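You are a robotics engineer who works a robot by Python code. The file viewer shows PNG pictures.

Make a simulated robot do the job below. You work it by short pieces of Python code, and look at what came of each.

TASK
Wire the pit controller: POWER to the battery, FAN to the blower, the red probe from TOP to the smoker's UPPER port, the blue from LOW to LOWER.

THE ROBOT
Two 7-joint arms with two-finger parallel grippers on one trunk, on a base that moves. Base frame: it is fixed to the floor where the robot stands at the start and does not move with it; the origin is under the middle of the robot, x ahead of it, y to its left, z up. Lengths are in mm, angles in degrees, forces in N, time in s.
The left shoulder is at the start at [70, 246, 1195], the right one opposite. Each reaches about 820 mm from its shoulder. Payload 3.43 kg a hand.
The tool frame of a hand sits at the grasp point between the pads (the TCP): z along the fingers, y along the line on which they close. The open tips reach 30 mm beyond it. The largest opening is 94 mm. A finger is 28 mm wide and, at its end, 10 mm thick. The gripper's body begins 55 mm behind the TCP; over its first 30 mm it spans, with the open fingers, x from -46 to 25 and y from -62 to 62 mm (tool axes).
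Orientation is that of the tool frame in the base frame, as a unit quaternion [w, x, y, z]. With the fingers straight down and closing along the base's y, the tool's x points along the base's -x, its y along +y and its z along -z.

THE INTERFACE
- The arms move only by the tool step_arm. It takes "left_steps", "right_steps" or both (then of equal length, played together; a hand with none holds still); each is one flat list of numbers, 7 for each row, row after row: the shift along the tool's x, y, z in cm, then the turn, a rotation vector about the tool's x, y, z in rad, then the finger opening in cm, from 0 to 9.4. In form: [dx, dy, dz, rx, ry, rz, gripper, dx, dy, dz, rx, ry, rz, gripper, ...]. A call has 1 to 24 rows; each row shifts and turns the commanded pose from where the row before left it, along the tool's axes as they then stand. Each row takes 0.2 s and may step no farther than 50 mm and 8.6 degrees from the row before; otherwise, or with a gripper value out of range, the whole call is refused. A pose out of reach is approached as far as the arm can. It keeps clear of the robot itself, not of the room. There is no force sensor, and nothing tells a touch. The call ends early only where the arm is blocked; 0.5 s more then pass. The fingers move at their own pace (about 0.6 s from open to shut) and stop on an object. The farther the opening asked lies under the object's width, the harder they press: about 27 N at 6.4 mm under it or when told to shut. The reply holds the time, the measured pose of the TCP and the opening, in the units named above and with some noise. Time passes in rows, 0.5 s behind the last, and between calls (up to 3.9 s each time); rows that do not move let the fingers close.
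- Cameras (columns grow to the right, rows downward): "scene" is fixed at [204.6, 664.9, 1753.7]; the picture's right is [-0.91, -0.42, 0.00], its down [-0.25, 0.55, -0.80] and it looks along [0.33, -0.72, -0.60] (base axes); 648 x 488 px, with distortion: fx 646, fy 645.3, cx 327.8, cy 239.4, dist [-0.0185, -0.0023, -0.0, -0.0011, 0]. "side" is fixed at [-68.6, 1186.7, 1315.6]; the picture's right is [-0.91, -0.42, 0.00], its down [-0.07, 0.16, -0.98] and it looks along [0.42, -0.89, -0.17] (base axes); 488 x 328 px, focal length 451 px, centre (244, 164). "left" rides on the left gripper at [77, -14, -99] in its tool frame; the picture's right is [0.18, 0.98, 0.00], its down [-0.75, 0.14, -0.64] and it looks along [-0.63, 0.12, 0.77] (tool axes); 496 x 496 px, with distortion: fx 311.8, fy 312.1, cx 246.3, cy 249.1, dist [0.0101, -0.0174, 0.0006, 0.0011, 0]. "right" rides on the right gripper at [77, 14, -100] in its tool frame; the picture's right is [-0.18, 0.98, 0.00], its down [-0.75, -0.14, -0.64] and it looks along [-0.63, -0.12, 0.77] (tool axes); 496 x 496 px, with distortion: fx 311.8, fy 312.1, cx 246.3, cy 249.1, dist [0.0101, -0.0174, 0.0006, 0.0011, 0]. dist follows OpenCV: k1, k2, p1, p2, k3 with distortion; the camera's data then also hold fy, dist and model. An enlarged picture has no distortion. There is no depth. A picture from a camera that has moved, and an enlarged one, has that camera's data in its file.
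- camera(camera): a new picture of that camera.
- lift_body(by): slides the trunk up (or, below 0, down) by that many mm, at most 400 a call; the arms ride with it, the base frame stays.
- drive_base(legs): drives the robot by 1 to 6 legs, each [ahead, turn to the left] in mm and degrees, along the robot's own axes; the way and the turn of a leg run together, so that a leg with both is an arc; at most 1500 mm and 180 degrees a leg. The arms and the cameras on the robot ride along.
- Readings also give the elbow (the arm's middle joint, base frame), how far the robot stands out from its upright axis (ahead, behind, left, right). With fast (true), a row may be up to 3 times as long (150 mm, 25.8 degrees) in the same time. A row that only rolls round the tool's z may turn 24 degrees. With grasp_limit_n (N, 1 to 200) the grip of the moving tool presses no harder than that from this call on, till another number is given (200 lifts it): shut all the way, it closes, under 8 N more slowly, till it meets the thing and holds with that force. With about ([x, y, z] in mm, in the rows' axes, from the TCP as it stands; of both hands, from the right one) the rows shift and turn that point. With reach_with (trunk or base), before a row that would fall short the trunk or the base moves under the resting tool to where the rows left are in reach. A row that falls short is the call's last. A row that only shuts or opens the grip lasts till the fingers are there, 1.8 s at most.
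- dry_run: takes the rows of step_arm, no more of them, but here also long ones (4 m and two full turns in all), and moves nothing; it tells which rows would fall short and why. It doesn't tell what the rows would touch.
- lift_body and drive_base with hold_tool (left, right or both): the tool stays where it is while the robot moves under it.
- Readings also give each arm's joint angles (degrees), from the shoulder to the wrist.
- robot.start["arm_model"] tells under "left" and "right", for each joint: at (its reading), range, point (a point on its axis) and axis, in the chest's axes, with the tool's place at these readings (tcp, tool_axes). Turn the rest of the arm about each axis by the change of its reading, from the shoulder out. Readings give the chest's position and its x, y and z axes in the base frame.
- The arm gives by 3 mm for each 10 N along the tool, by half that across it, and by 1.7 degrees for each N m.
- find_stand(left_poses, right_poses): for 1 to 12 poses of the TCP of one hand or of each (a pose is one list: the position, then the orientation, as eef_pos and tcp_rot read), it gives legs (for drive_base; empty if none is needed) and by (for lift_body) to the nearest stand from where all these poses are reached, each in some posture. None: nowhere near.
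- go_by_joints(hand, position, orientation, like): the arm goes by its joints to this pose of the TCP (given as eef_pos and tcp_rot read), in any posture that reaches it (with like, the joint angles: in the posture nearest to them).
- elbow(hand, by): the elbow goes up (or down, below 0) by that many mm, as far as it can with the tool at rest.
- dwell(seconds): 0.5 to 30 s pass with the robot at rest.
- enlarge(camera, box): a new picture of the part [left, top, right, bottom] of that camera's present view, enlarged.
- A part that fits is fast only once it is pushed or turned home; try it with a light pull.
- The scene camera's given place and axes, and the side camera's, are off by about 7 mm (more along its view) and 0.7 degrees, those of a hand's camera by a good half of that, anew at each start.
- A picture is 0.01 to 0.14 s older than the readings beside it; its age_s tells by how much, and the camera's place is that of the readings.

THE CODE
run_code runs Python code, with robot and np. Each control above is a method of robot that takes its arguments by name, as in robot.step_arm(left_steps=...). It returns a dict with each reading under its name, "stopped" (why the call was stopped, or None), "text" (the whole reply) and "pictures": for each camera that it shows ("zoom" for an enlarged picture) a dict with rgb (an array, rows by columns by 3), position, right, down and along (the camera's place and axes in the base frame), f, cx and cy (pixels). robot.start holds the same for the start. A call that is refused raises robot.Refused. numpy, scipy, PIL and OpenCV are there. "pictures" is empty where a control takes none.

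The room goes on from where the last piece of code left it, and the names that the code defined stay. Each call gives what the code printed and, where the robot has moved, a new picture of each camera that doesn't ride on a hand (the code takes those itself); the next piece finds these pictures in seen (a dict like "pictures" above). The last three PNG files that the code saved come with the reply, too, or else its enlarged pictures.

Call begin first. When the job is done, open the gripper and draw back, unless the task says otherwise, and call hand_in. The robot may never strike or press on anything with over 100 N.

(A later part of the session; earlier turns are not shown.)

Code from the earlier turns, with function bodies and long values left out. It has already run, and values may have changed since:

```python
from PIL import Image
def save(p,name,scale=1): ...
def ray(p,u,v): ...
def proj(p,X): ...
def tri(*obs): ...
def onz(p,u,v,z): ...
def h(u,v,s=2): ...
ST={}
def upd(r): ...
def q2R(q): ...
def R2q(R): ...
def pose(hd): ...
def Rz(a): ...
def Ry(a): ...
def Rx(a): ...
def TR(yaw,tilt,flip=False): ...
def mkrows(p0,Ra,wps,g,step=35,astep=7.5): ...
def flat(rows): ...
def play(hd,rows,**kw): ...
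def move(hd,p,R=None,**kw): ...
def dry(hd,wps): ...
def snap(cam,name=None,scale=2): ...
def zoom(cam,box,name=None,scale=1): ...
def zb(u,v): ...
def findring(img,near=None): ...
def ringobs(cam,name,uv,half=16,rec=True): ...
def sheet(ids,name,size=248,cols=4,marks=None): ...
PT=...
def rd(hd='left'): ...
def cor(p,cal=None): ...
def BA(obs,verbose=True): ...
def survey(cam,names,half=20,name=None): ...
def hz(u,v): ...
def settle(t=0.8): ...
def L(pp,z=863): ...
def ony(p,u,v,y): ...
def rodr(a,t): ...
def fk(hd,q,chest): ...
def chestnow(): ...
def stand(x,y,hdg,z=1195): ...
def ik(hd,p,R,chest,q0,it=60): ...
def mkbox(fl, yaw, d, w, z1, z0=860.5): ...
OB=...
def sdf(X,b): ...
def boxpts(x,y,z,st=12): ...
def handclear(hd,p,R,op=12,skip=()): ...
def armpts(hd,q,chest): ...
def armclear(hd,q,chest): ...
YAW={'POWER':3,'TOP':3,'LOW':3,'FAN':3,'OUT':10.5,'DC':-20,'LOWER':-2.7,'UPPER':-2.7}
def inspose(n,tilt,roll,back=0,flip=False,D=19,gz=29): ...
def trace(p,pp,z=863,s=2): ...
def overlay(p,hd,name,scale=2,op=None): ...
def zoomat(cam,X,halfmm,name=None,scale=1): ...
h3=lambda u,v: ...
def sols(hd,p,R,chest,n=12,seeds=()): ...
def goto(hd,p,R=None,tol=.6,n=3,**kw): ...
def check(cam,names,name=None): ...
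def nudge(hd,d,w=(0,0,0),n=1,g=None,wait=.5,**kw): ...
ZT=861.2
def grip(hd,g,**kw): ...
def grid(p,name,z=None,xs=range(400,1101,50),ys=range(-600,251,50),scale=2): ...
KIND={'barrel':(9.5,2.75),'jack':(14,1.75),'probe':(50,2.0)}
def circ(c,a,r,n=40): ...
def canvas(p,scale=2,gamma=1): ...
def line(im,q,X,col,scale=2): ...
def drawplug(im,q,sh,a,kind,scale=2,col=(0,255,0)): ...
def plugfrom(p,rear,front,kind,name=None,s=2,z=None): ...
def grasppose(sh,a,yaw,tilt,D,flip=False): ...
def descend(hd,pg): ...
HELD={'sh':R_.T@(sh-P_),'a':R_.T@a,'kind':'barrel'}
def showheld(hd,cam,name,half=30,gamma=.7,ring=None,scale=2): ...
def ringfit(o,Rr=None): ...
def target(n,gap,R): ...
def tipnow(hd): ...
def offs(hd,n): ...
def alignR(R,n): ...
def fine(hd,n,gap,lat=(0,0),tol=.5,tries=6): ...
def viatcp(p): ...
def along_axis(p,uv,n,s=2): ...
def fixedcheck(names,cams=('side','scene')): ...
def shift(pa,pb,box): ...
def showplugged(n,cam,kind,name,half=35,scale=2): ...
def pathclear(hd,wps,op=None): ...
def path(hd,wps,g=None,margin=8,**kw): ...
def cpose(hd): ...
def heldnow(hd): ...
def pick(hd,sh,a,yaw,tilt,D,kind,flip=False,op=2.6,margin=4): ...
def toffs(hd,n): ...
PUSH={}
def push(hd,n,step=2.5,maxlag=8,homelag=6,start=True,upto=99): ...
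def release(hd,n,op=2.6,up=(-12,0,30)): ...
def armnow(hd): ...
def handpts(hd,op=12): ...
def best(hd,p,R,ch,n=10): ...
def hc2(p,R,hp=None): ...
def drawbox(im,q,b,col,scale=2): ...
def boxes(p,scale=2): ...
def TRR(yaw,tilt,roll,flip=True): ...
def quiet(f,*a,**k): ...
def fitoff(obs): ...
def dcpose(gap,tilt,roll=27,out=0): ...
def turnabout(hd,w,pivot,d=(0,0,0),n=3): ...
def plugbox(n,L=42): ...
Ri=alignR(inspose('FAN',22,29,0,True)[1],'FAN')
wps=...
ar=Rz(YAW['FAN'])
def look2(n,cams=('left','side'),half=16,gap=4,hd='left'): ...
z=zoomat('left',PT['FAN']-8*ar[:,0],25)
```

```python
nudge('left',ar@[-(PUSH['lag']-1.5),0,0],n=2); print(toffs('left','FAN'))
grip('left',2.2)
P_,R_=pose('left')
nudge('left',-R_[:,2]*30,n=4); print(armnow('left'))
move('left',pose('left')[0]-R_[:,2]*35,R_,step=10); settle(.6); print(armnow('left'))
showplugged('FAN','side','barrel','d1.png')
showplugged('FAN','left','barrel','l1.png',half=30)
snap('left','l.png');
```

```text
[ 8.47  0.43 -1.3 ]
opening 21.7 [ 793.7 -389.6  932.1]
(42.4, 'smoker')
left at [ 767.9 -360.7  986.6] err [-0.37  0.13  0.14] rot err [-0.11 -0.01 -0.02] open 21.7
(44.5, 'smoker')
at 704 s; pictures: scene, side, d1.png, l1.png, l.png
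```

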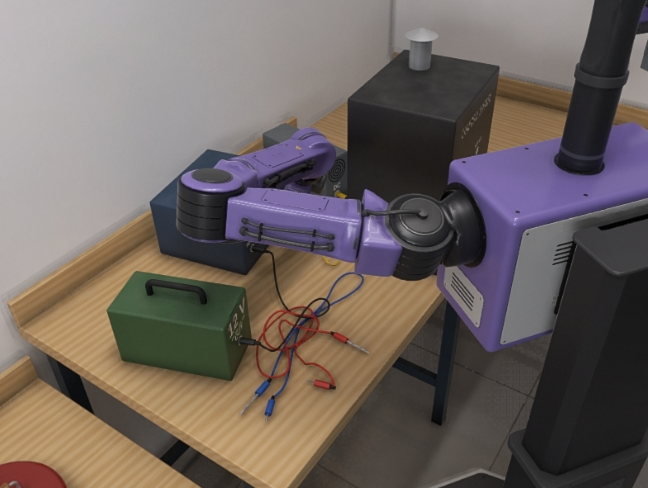

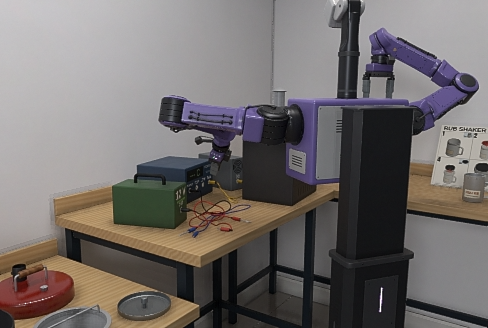

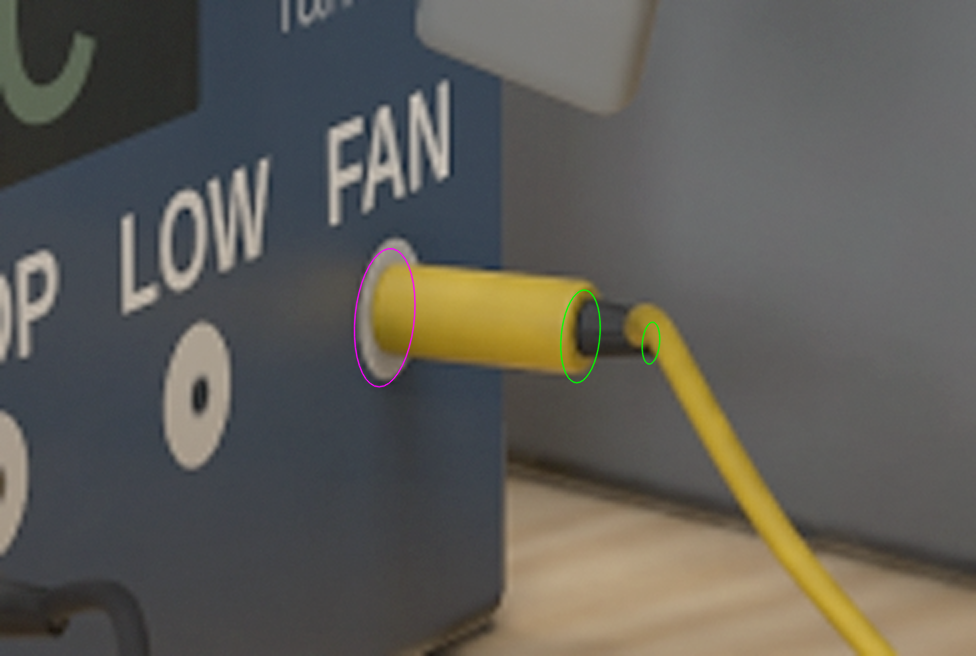

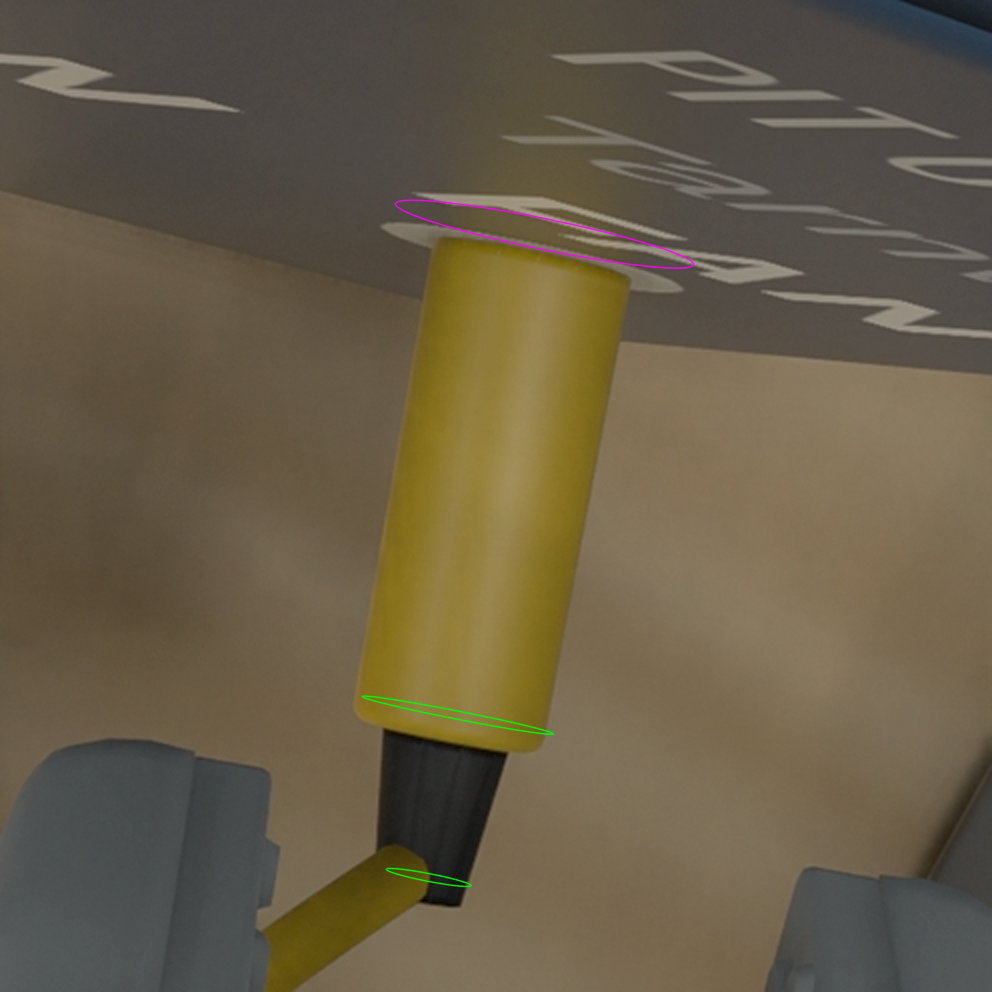

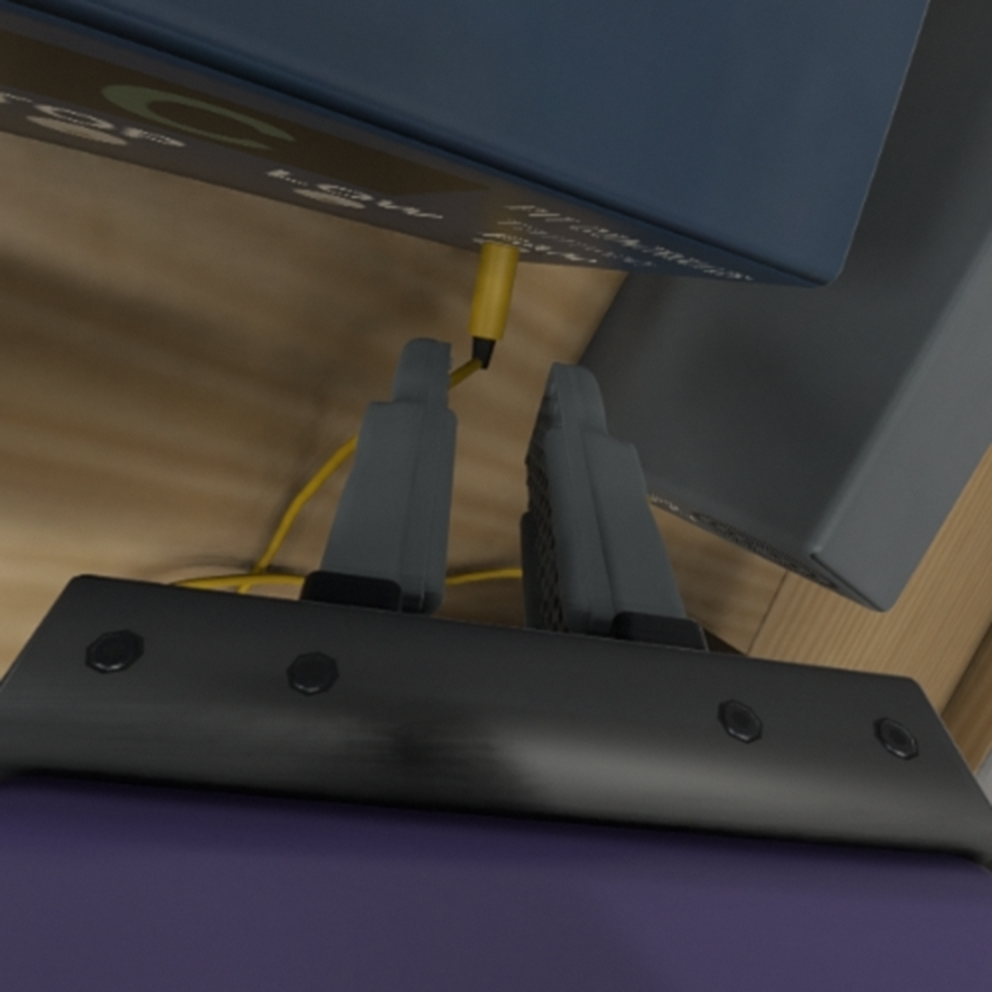

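```python
for n in ('FAN','DC'): OB['plug'+n]=plugbox(n)
wps=[((745,-320,1060),TRR(0,15,20)),((700,-230,1130),TR(0,8,True)),((660,-170,1150),TR(60,0,True)),((650,-140,1150),TR(120,0,True))]
print(pathclear('left',wps)); r=dry('left',wps)
path('left',wps,step=25); print(ST['left_joint angles'],armnow('left'))
r=upd(robot.drive_base(legs=[[0,24],[-112,0]],hold_tool='left')); print(r['stopped'],ST['robot x, y, heading'],pose('left')[0],ST['left_joint angles'],pose('right')[0], ST['chest position'])
wps=[((640,-60,1080),TR(0,0))]
print(pathclear('left',wps)); r=dry('left',wps)
path('left',wps,step=25); settle(.8); print(ST['left_joint angles'])
pl=snap('left','l.png')
z=zoomat('scene',(630,-100,870),230,'s.png',2)
```

```text
{'finger': (31.7, 'ctl'), 'body': (37.8, 'smoker'), 'neck': (52.5, 'smoker'), 'cam': (82.7, 'ctl'), 'wrist': (48.2, 'smoker')}
every row is in reach
left at [ 651.6 -138.3 1150.6] err [1.6 1.7 0.6] rot err [-0.07 -0.35 -0.1 ] open 21.7
[148.5, 96.3, 64.1, 135.6, -2.2, -156.8, 97.6] (145.3, 'batt')
None [83.7, -129.3, -20.7] [ 649.2 -138.8 1151.2] [121.9, 40.1, 71.0, 89.1, -29.0, -113.6, 43.9] [ 260.2 -520.3 1284.8] [84.1, -129.6, 1193.8]
{'finger': (79.2, 'batt'), 'body': (137.1, 'handle'), 'neck': (188.8, 'handle'), 'cam': (239.7, 'batt'), 'wrist': (213.4, 'smoker')}
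every row is in reach
left at [ 640.8  -60.1 1079.5] err [ 0.8 -0.1 -0.5] rot err [ 0.   -0.11 -0.11] open 21.7
[129.9, 53.4, 53.7, 104.2, -38.4, -99.1, 93.1]
at 720 s; pictures: scene, side, l.png, s.png
```

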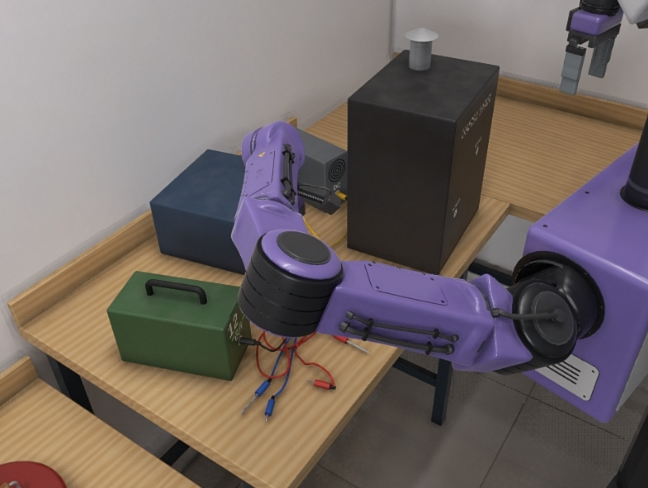

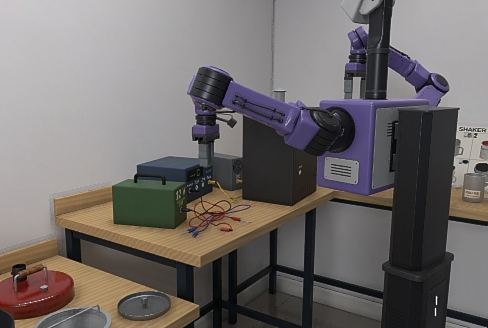

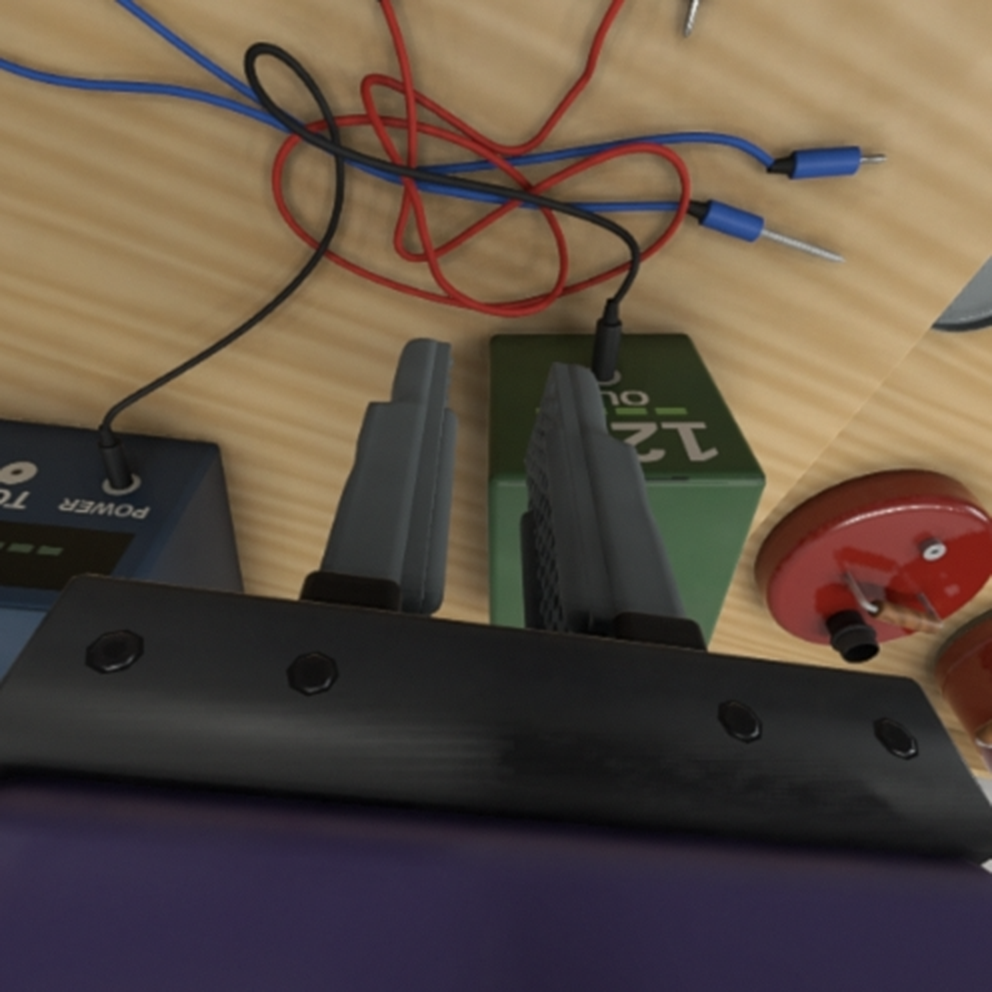

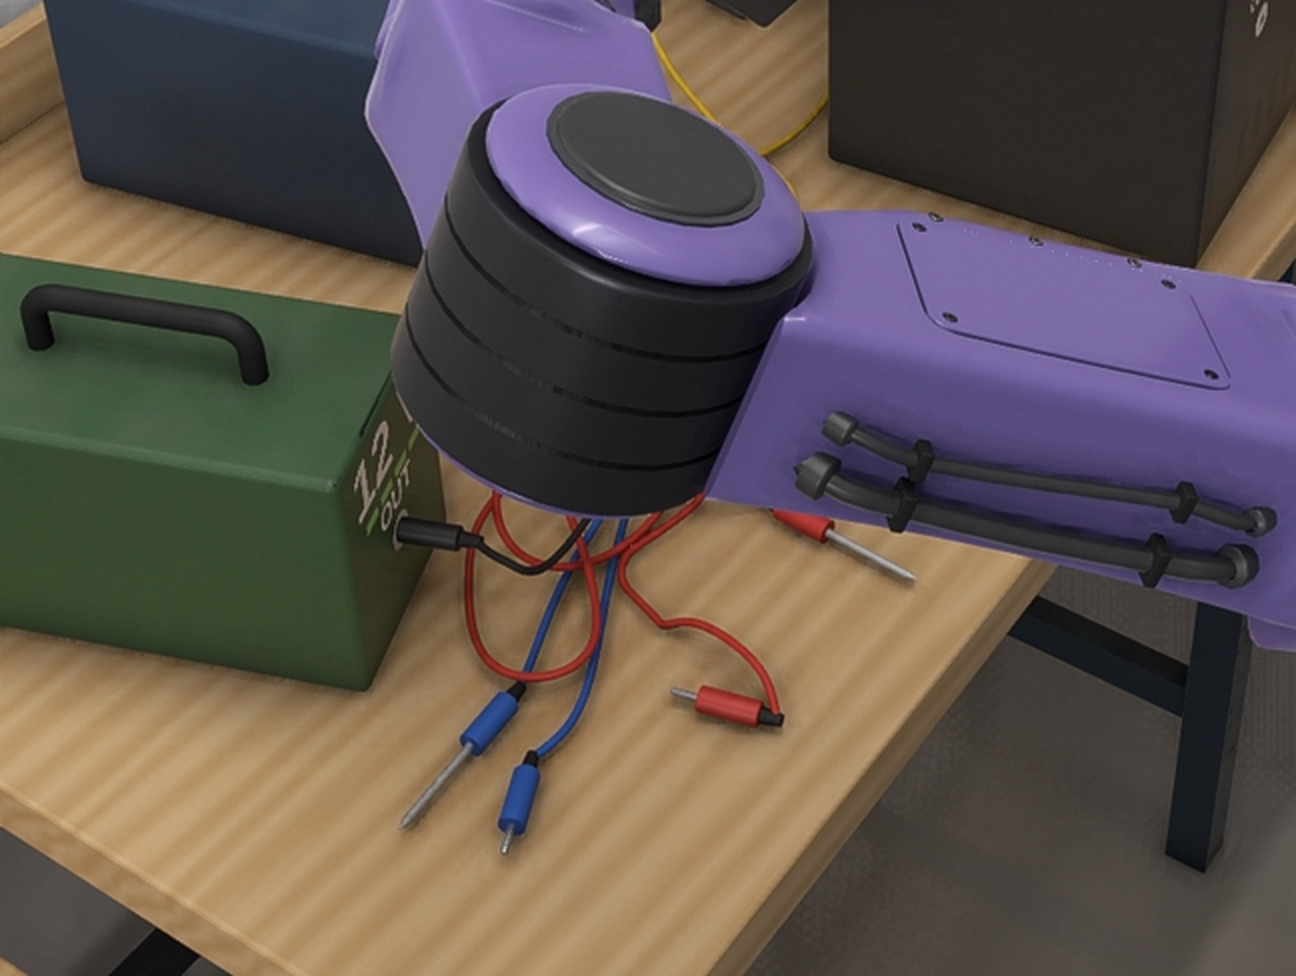

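```python
z=zoom('left',[115,10,355,170],'z1.png',2)
print(ST['trunk travel left (down, up)'])
move('left',(545,-105,985),TR(0,0),step=20); settle(.8)
pl=snap('left','l.png')
z=zoomat('left',(535,-108,867),60,'z.png',2)
```

```text
[-774.0, 66.0]
left at [ 545.3 -104.9  984.8] err [ 0.3  0.1 -0.2] rot err [0.11 0.23 0.46] open 21.7
at 723 s; pictures: scene, side, z1.png, l.png, z.png
```

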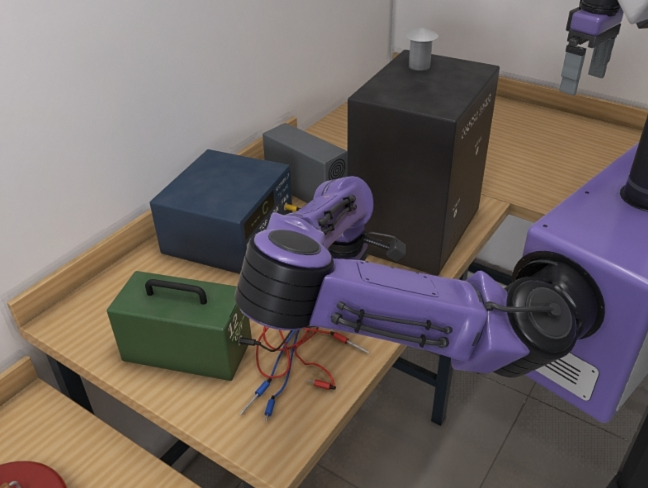

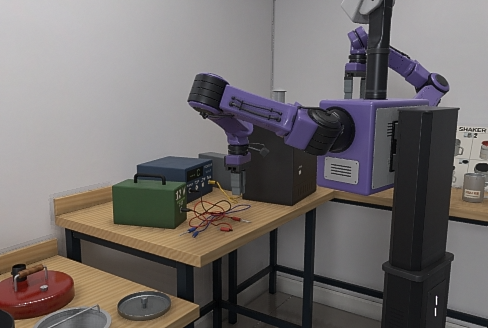

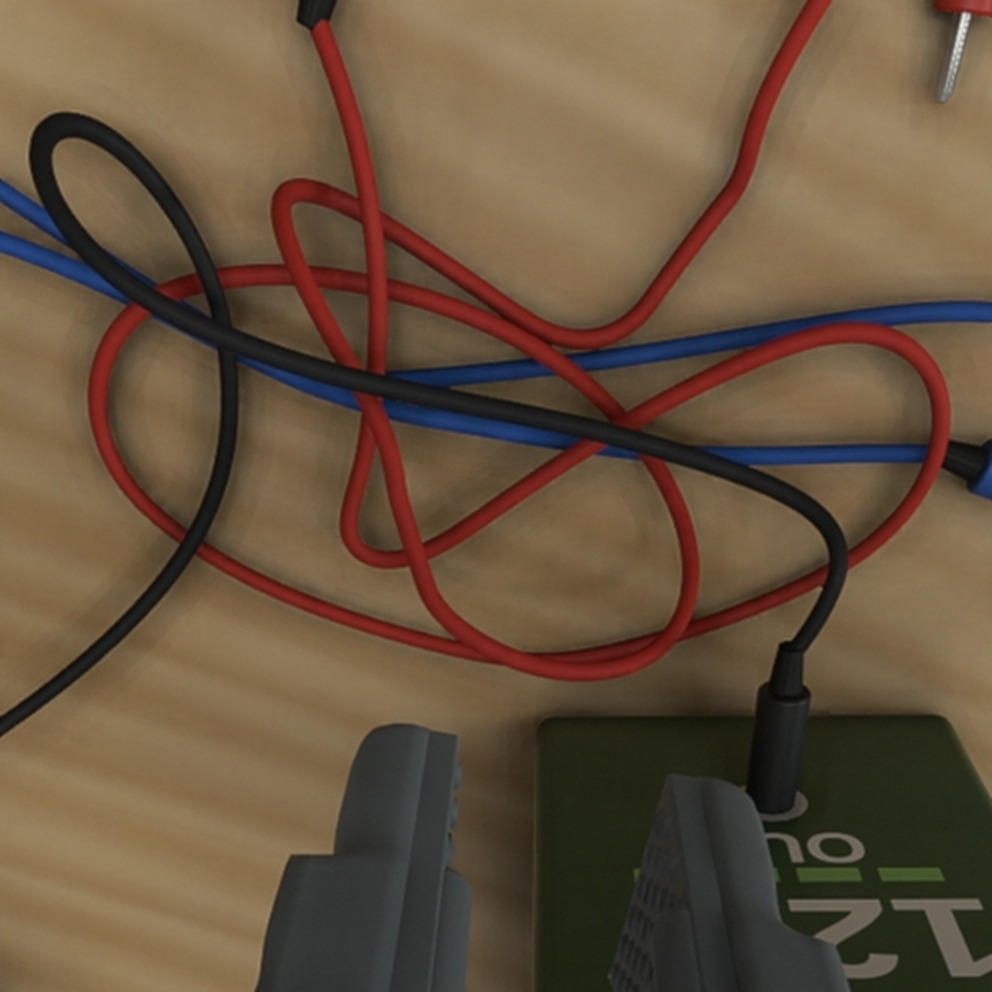

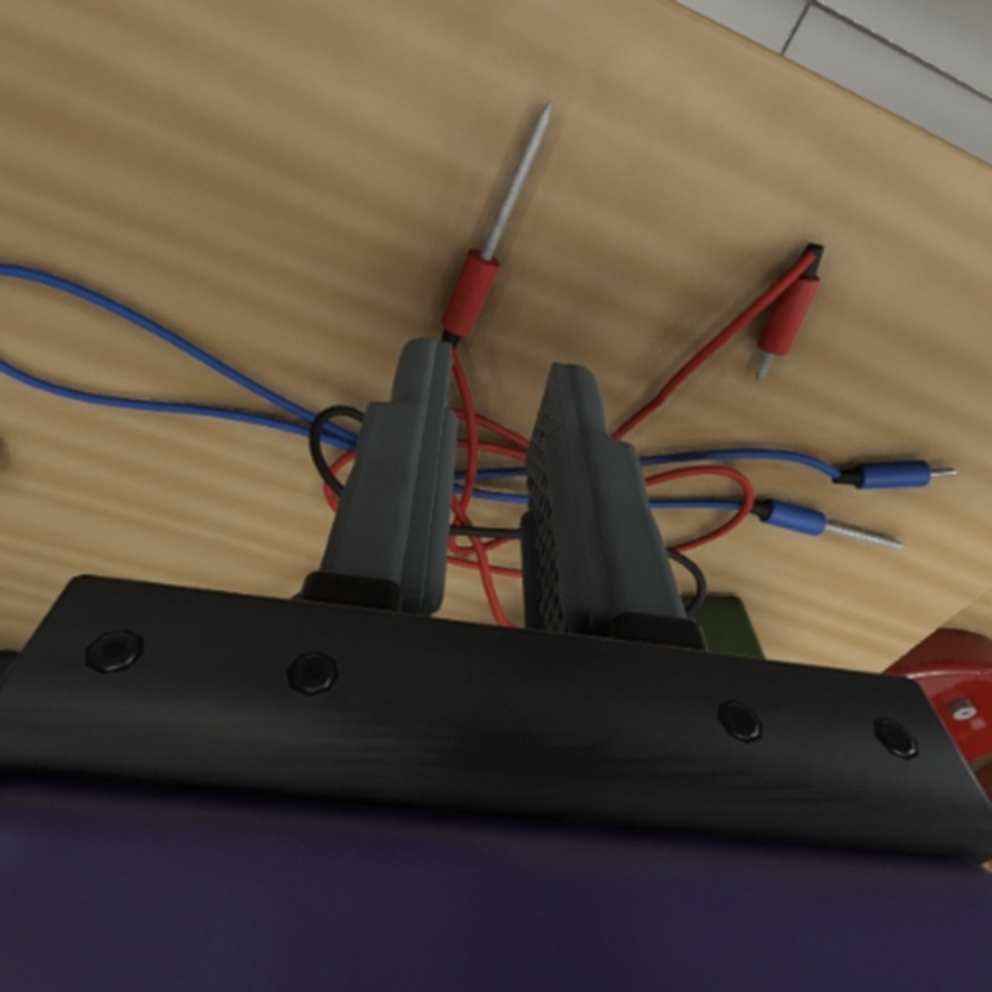

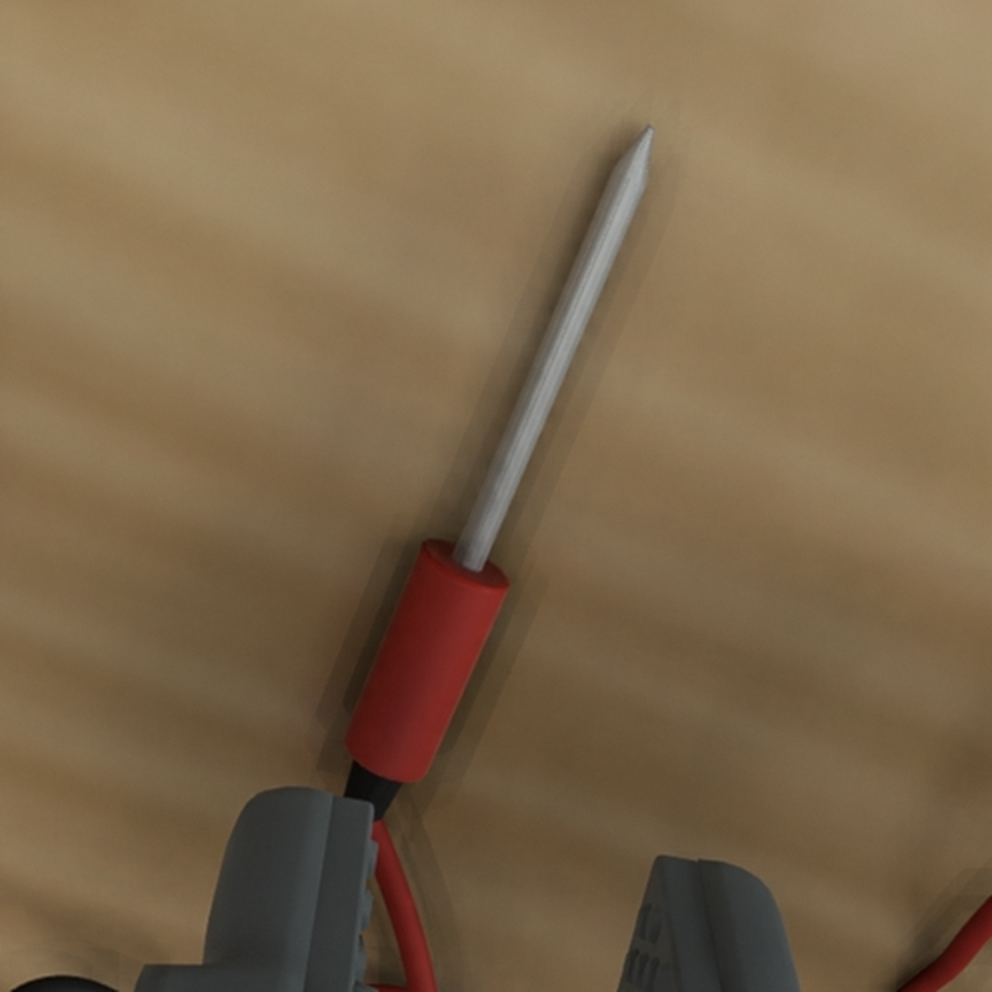

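```python
zp=z
z1=zoom('left',[205,200,295,320],'z1.png',2)
z2=zoomat('side',(650,-80,885),90,'z2.png',2)
```

```text
at 723 s; pictures: z1.png, z2.png
```

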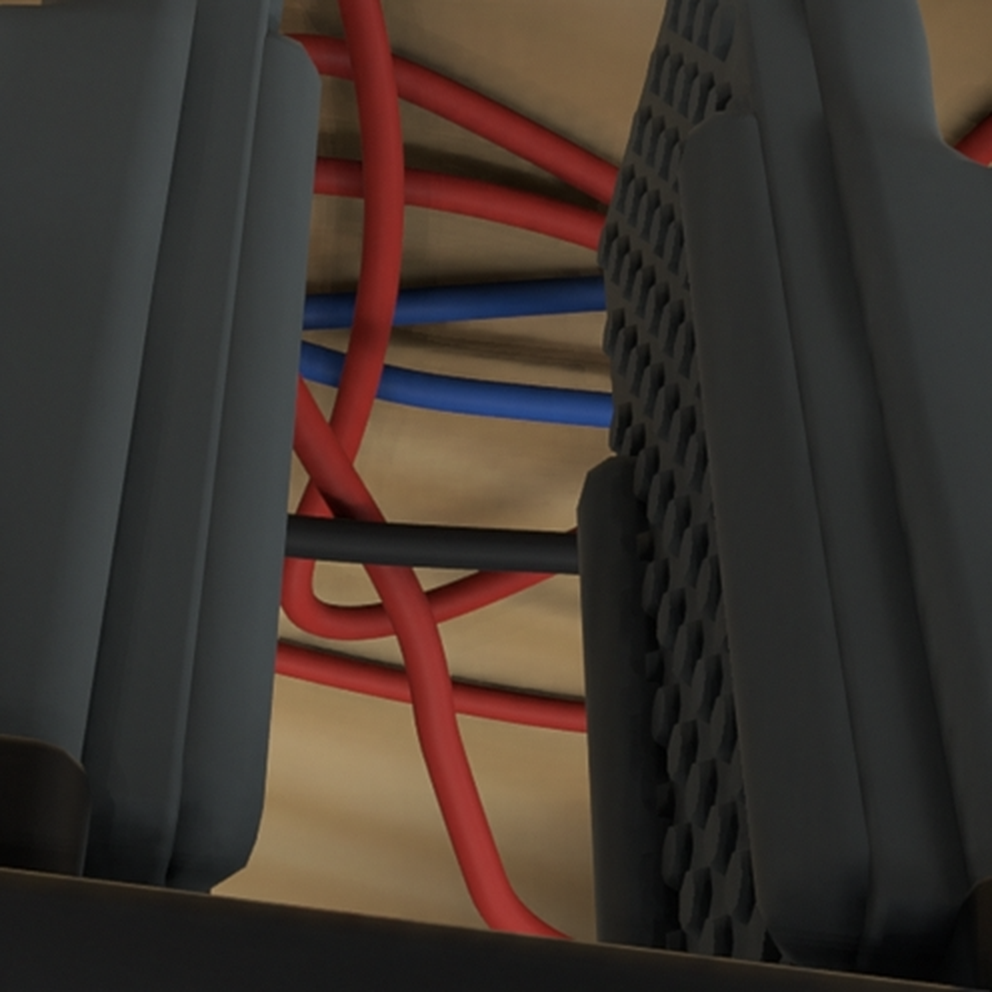

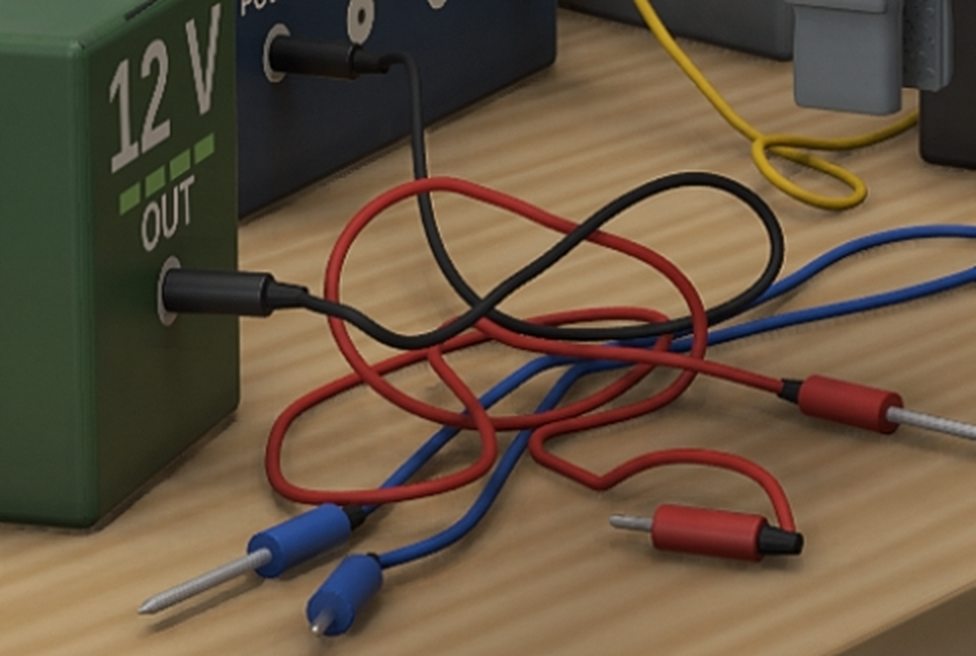

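```python
sh,a,yaw=plugfrom(zp,(385,760),(465,563),'probe','z.png')
tipw=onz(cor(zp),*h(650,126,2),ZT+6); print('tip',tipw,np.linalg.norm(tipw-sh),np.degrees(np.arctan2(*(tipw-sh)[1::-1])))
tipw=onz(cor(zp),*h(650,126,2),ZT+2); print('tip',tipw,np.linalg.norm(tipw-sh))
pg,Rg=grasppose(sh,a,yaw,0,15,True); print(hc2(pg,Rg,handpts('left',24)))
move('left',pg+[0,0,35],Rg,g=2.4,step=15)
pick('left',sh,a,yaw,0,15,'probe',flip=True,op=2.4)
nudge('left',[-8,0,14],n=3); settle(.5)
showheld('left','left','l1.png',half=60)
```

```text
shoulder [ 543.34 -110.33  867.2 ] yaw 168.7 len 28.0
tip [494.17 -99.77 867.2 ] 50.29282171177839 167.87574710194593
tip [494.6  -99.37 863.2 ] 50.123541970932116
{'finger': (0.9, 'table'), 'body': (85.9, 'table'), 'neck': (130.6, 'batt'), 'cam': (121.5, 'table'), 'wrist': (138.4, 'batt')}
left at [ 557.7 -114.2  926.4] err [-0.35 -0.93 -0.  ] rot err [-0.1   0.13 -0.09] open 23.6
left at [ 558.6 -111.8  906.9] err [ 0.25 -0.01 -0.5 ] rot [-0.1   0.13  0.03] open 23.6 q [110.  47.  52. 116. -67. -74.  94.]
down [-0.45 -0.11 -1.1 ]
opening 11.0 [ 558.  -111.9  890.2]
{'sh': array([14.43, -1.5 , 22.75]), 'a': array([1., 0., 0.]), 'kind': 'probe'}
at 733 s; pictures: scene, side, z.png, l1.png
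```

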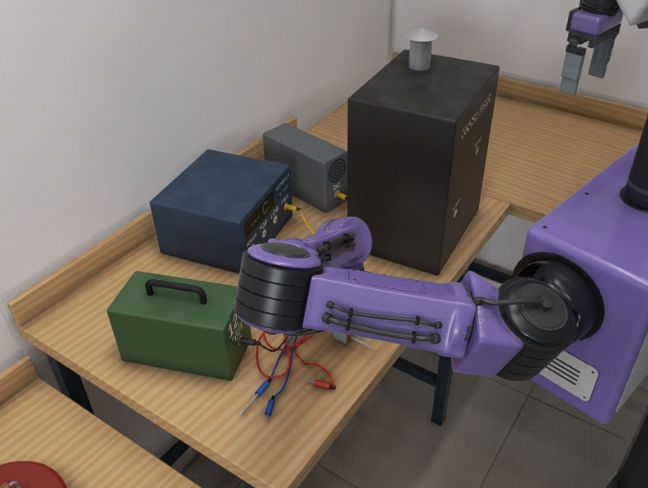

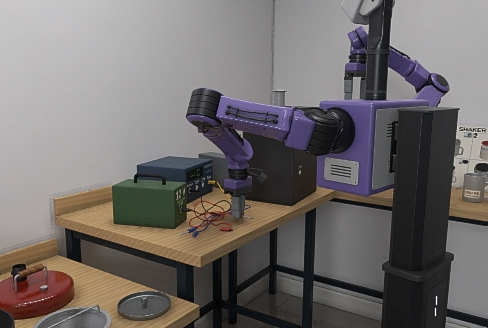

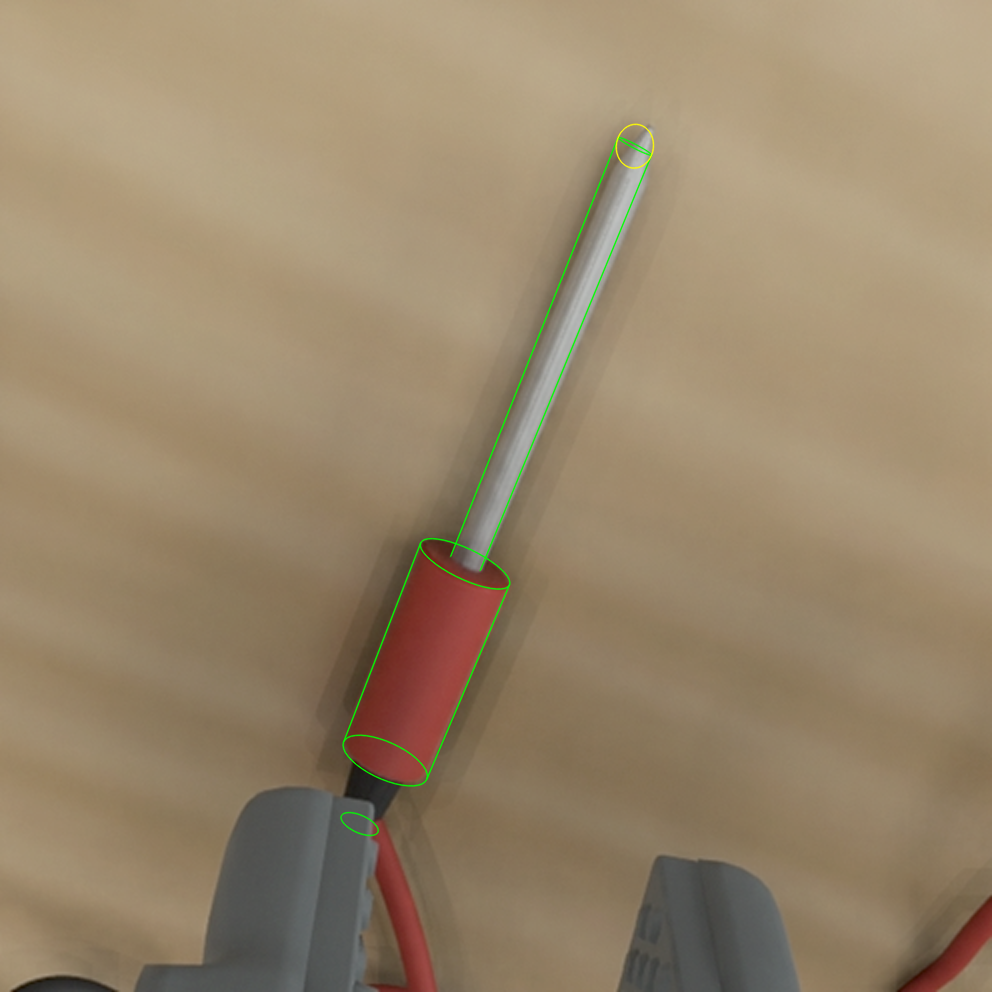

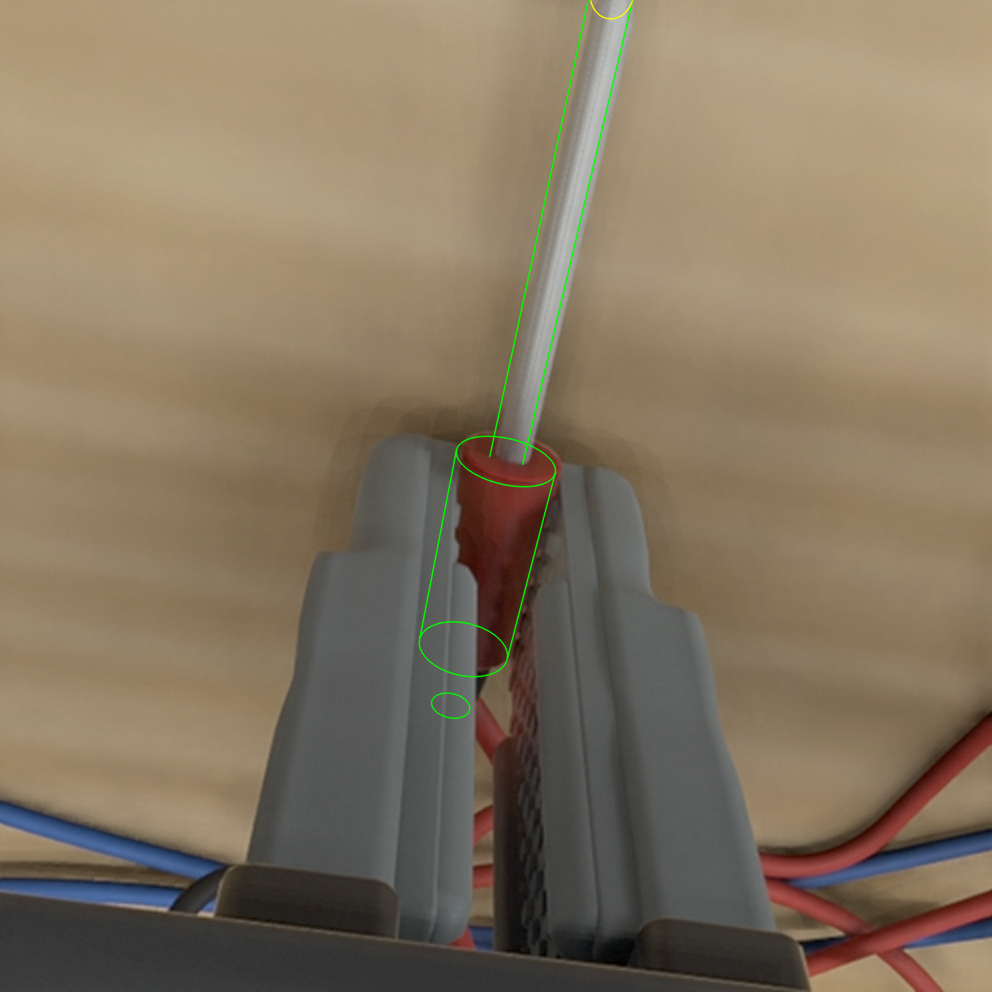

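```python
Rp=pose('left')[1]
wps=[((480,-125,915),Rp),((410,-150,950),Rp)]
print(pathclear('left',wps)); r=dry('left',wps)
path('left',wps,step=10); settle(.5)
z=zoomat('side',(600,-80,900),130,'d1.png',2)
wps=[((400,-160,1080),Rp)]
r=dry('left',wps); path('left',wps,step=10); settle(.5)
print(ST['left_joint angles'])
z=zoomat('side',(600,-80,900),130,'d2.png',2)
snap('left','l.png');
```

```text
{'finger': (16.0, 'table'), 'body': (100.9, 'table'), 'neck': (153.5, 'batt'), 'cam': (137.1, 'table'), 'wrist': (162.4, 'smoker')}
every row is in reach
left at [ 409.4 -150.6  949.8] err [-0.6 -0.6 -0.2] rot err [-0.13 -0.1  -0.11] open 11.0
every row is in reach
left at [ 398.8 -159.7 1079.8] err [-1.2  0.3 -0.2] rot err [0. 0. 0.] open 11.0
[133.9, 38.7, 67.8, 135.4, -35.3, -86.4, 120.1]
at 741 s; pictures: scene, side, d1.png, d2.png, l.png
```

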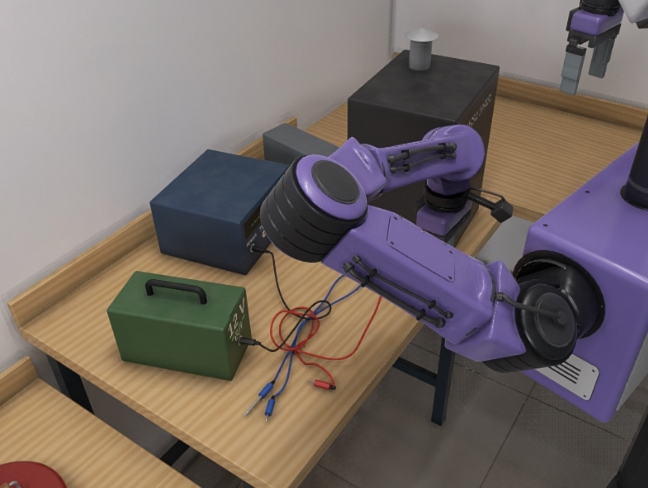

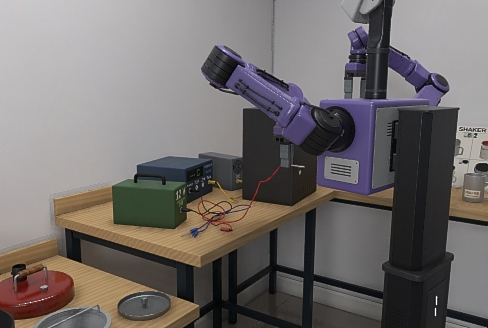

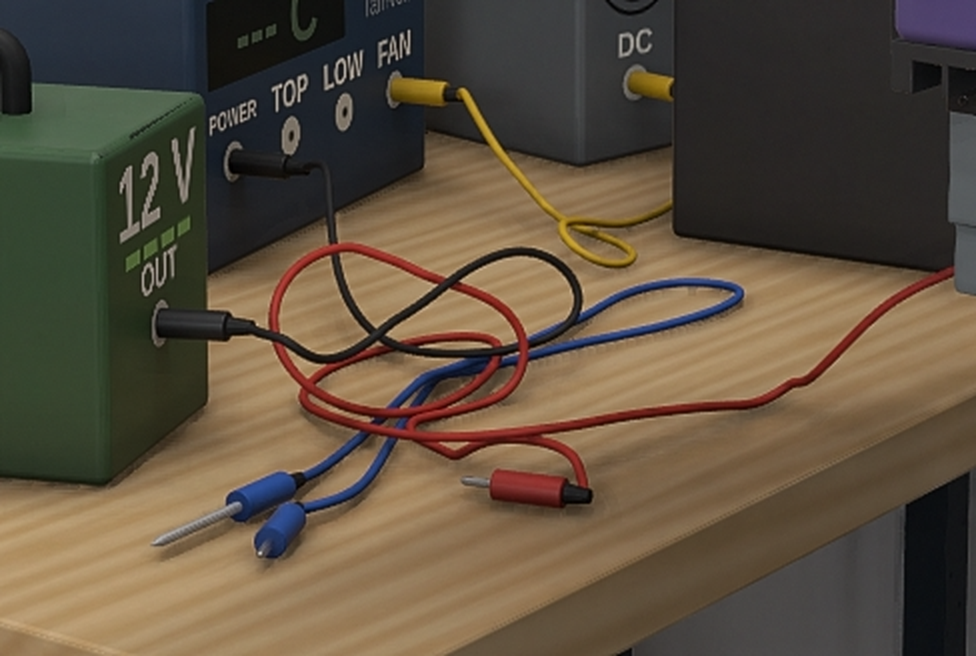

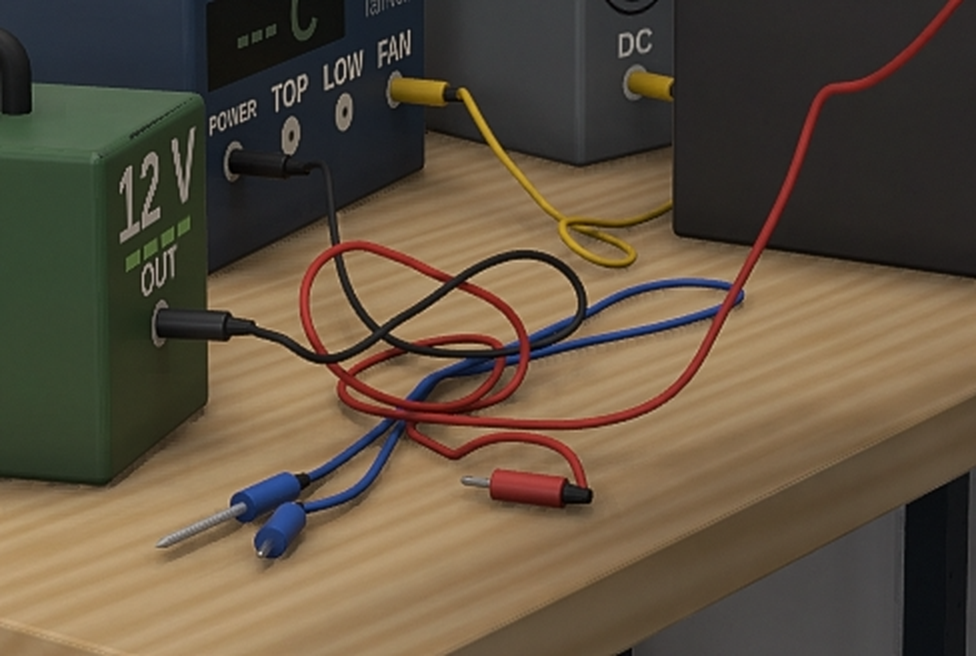

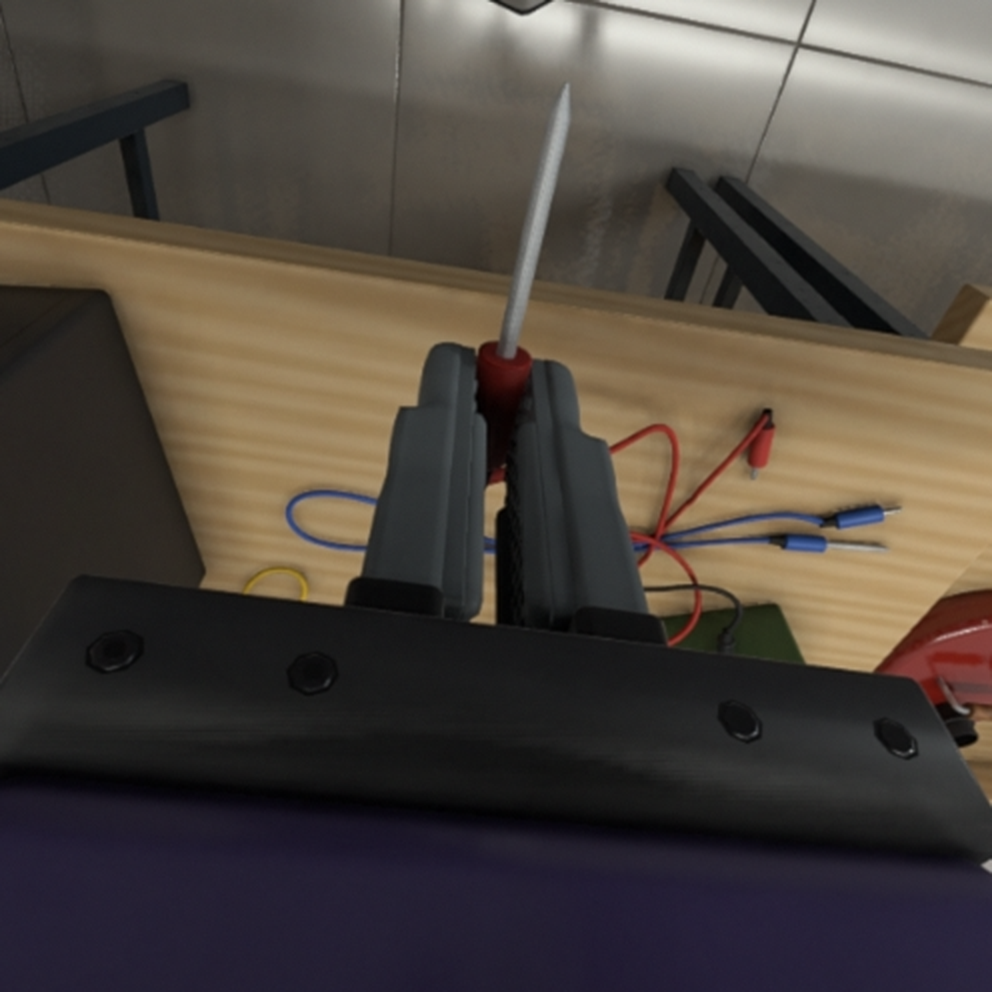

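```python
wps=[((400,-190,1200),TR(-10,0))]
r=dry('left',wps); path('left',wps,step=10); settle(.5)
z=zoomat('side',(600,-80,900),130,'d1.png',2)
wps=[((410,-210,1310),TR(-15,8))]
r=dry('left',wps); path('left',wps,step=10); settle(.5)
print(ST['left_joint angles'])
z=zoomat('side',(600,-80,900),130,'d2.png',2)
z=zoomat('scene',(600,-80,880),170,'s2.png',2)
```

```text
every row is in reach
left at [ 399.3 -189.5 1200.4] err [-0.7  0.5  0.4] rot err [-0.23  0.02 -0.33] open 11.0
every row is in reach
left at [ 410.8 -209.1 1309.8] err [ 0.8  0.9 -0.2] rot err [ 0.34 -0.03  0.16] open 11.0
[152.6, 26.3, 78.7, 102.2, -0.4, -117.8, 118.5]
at 748 s; pictures: scene, side, d1.png, d2.png, s2.png
```

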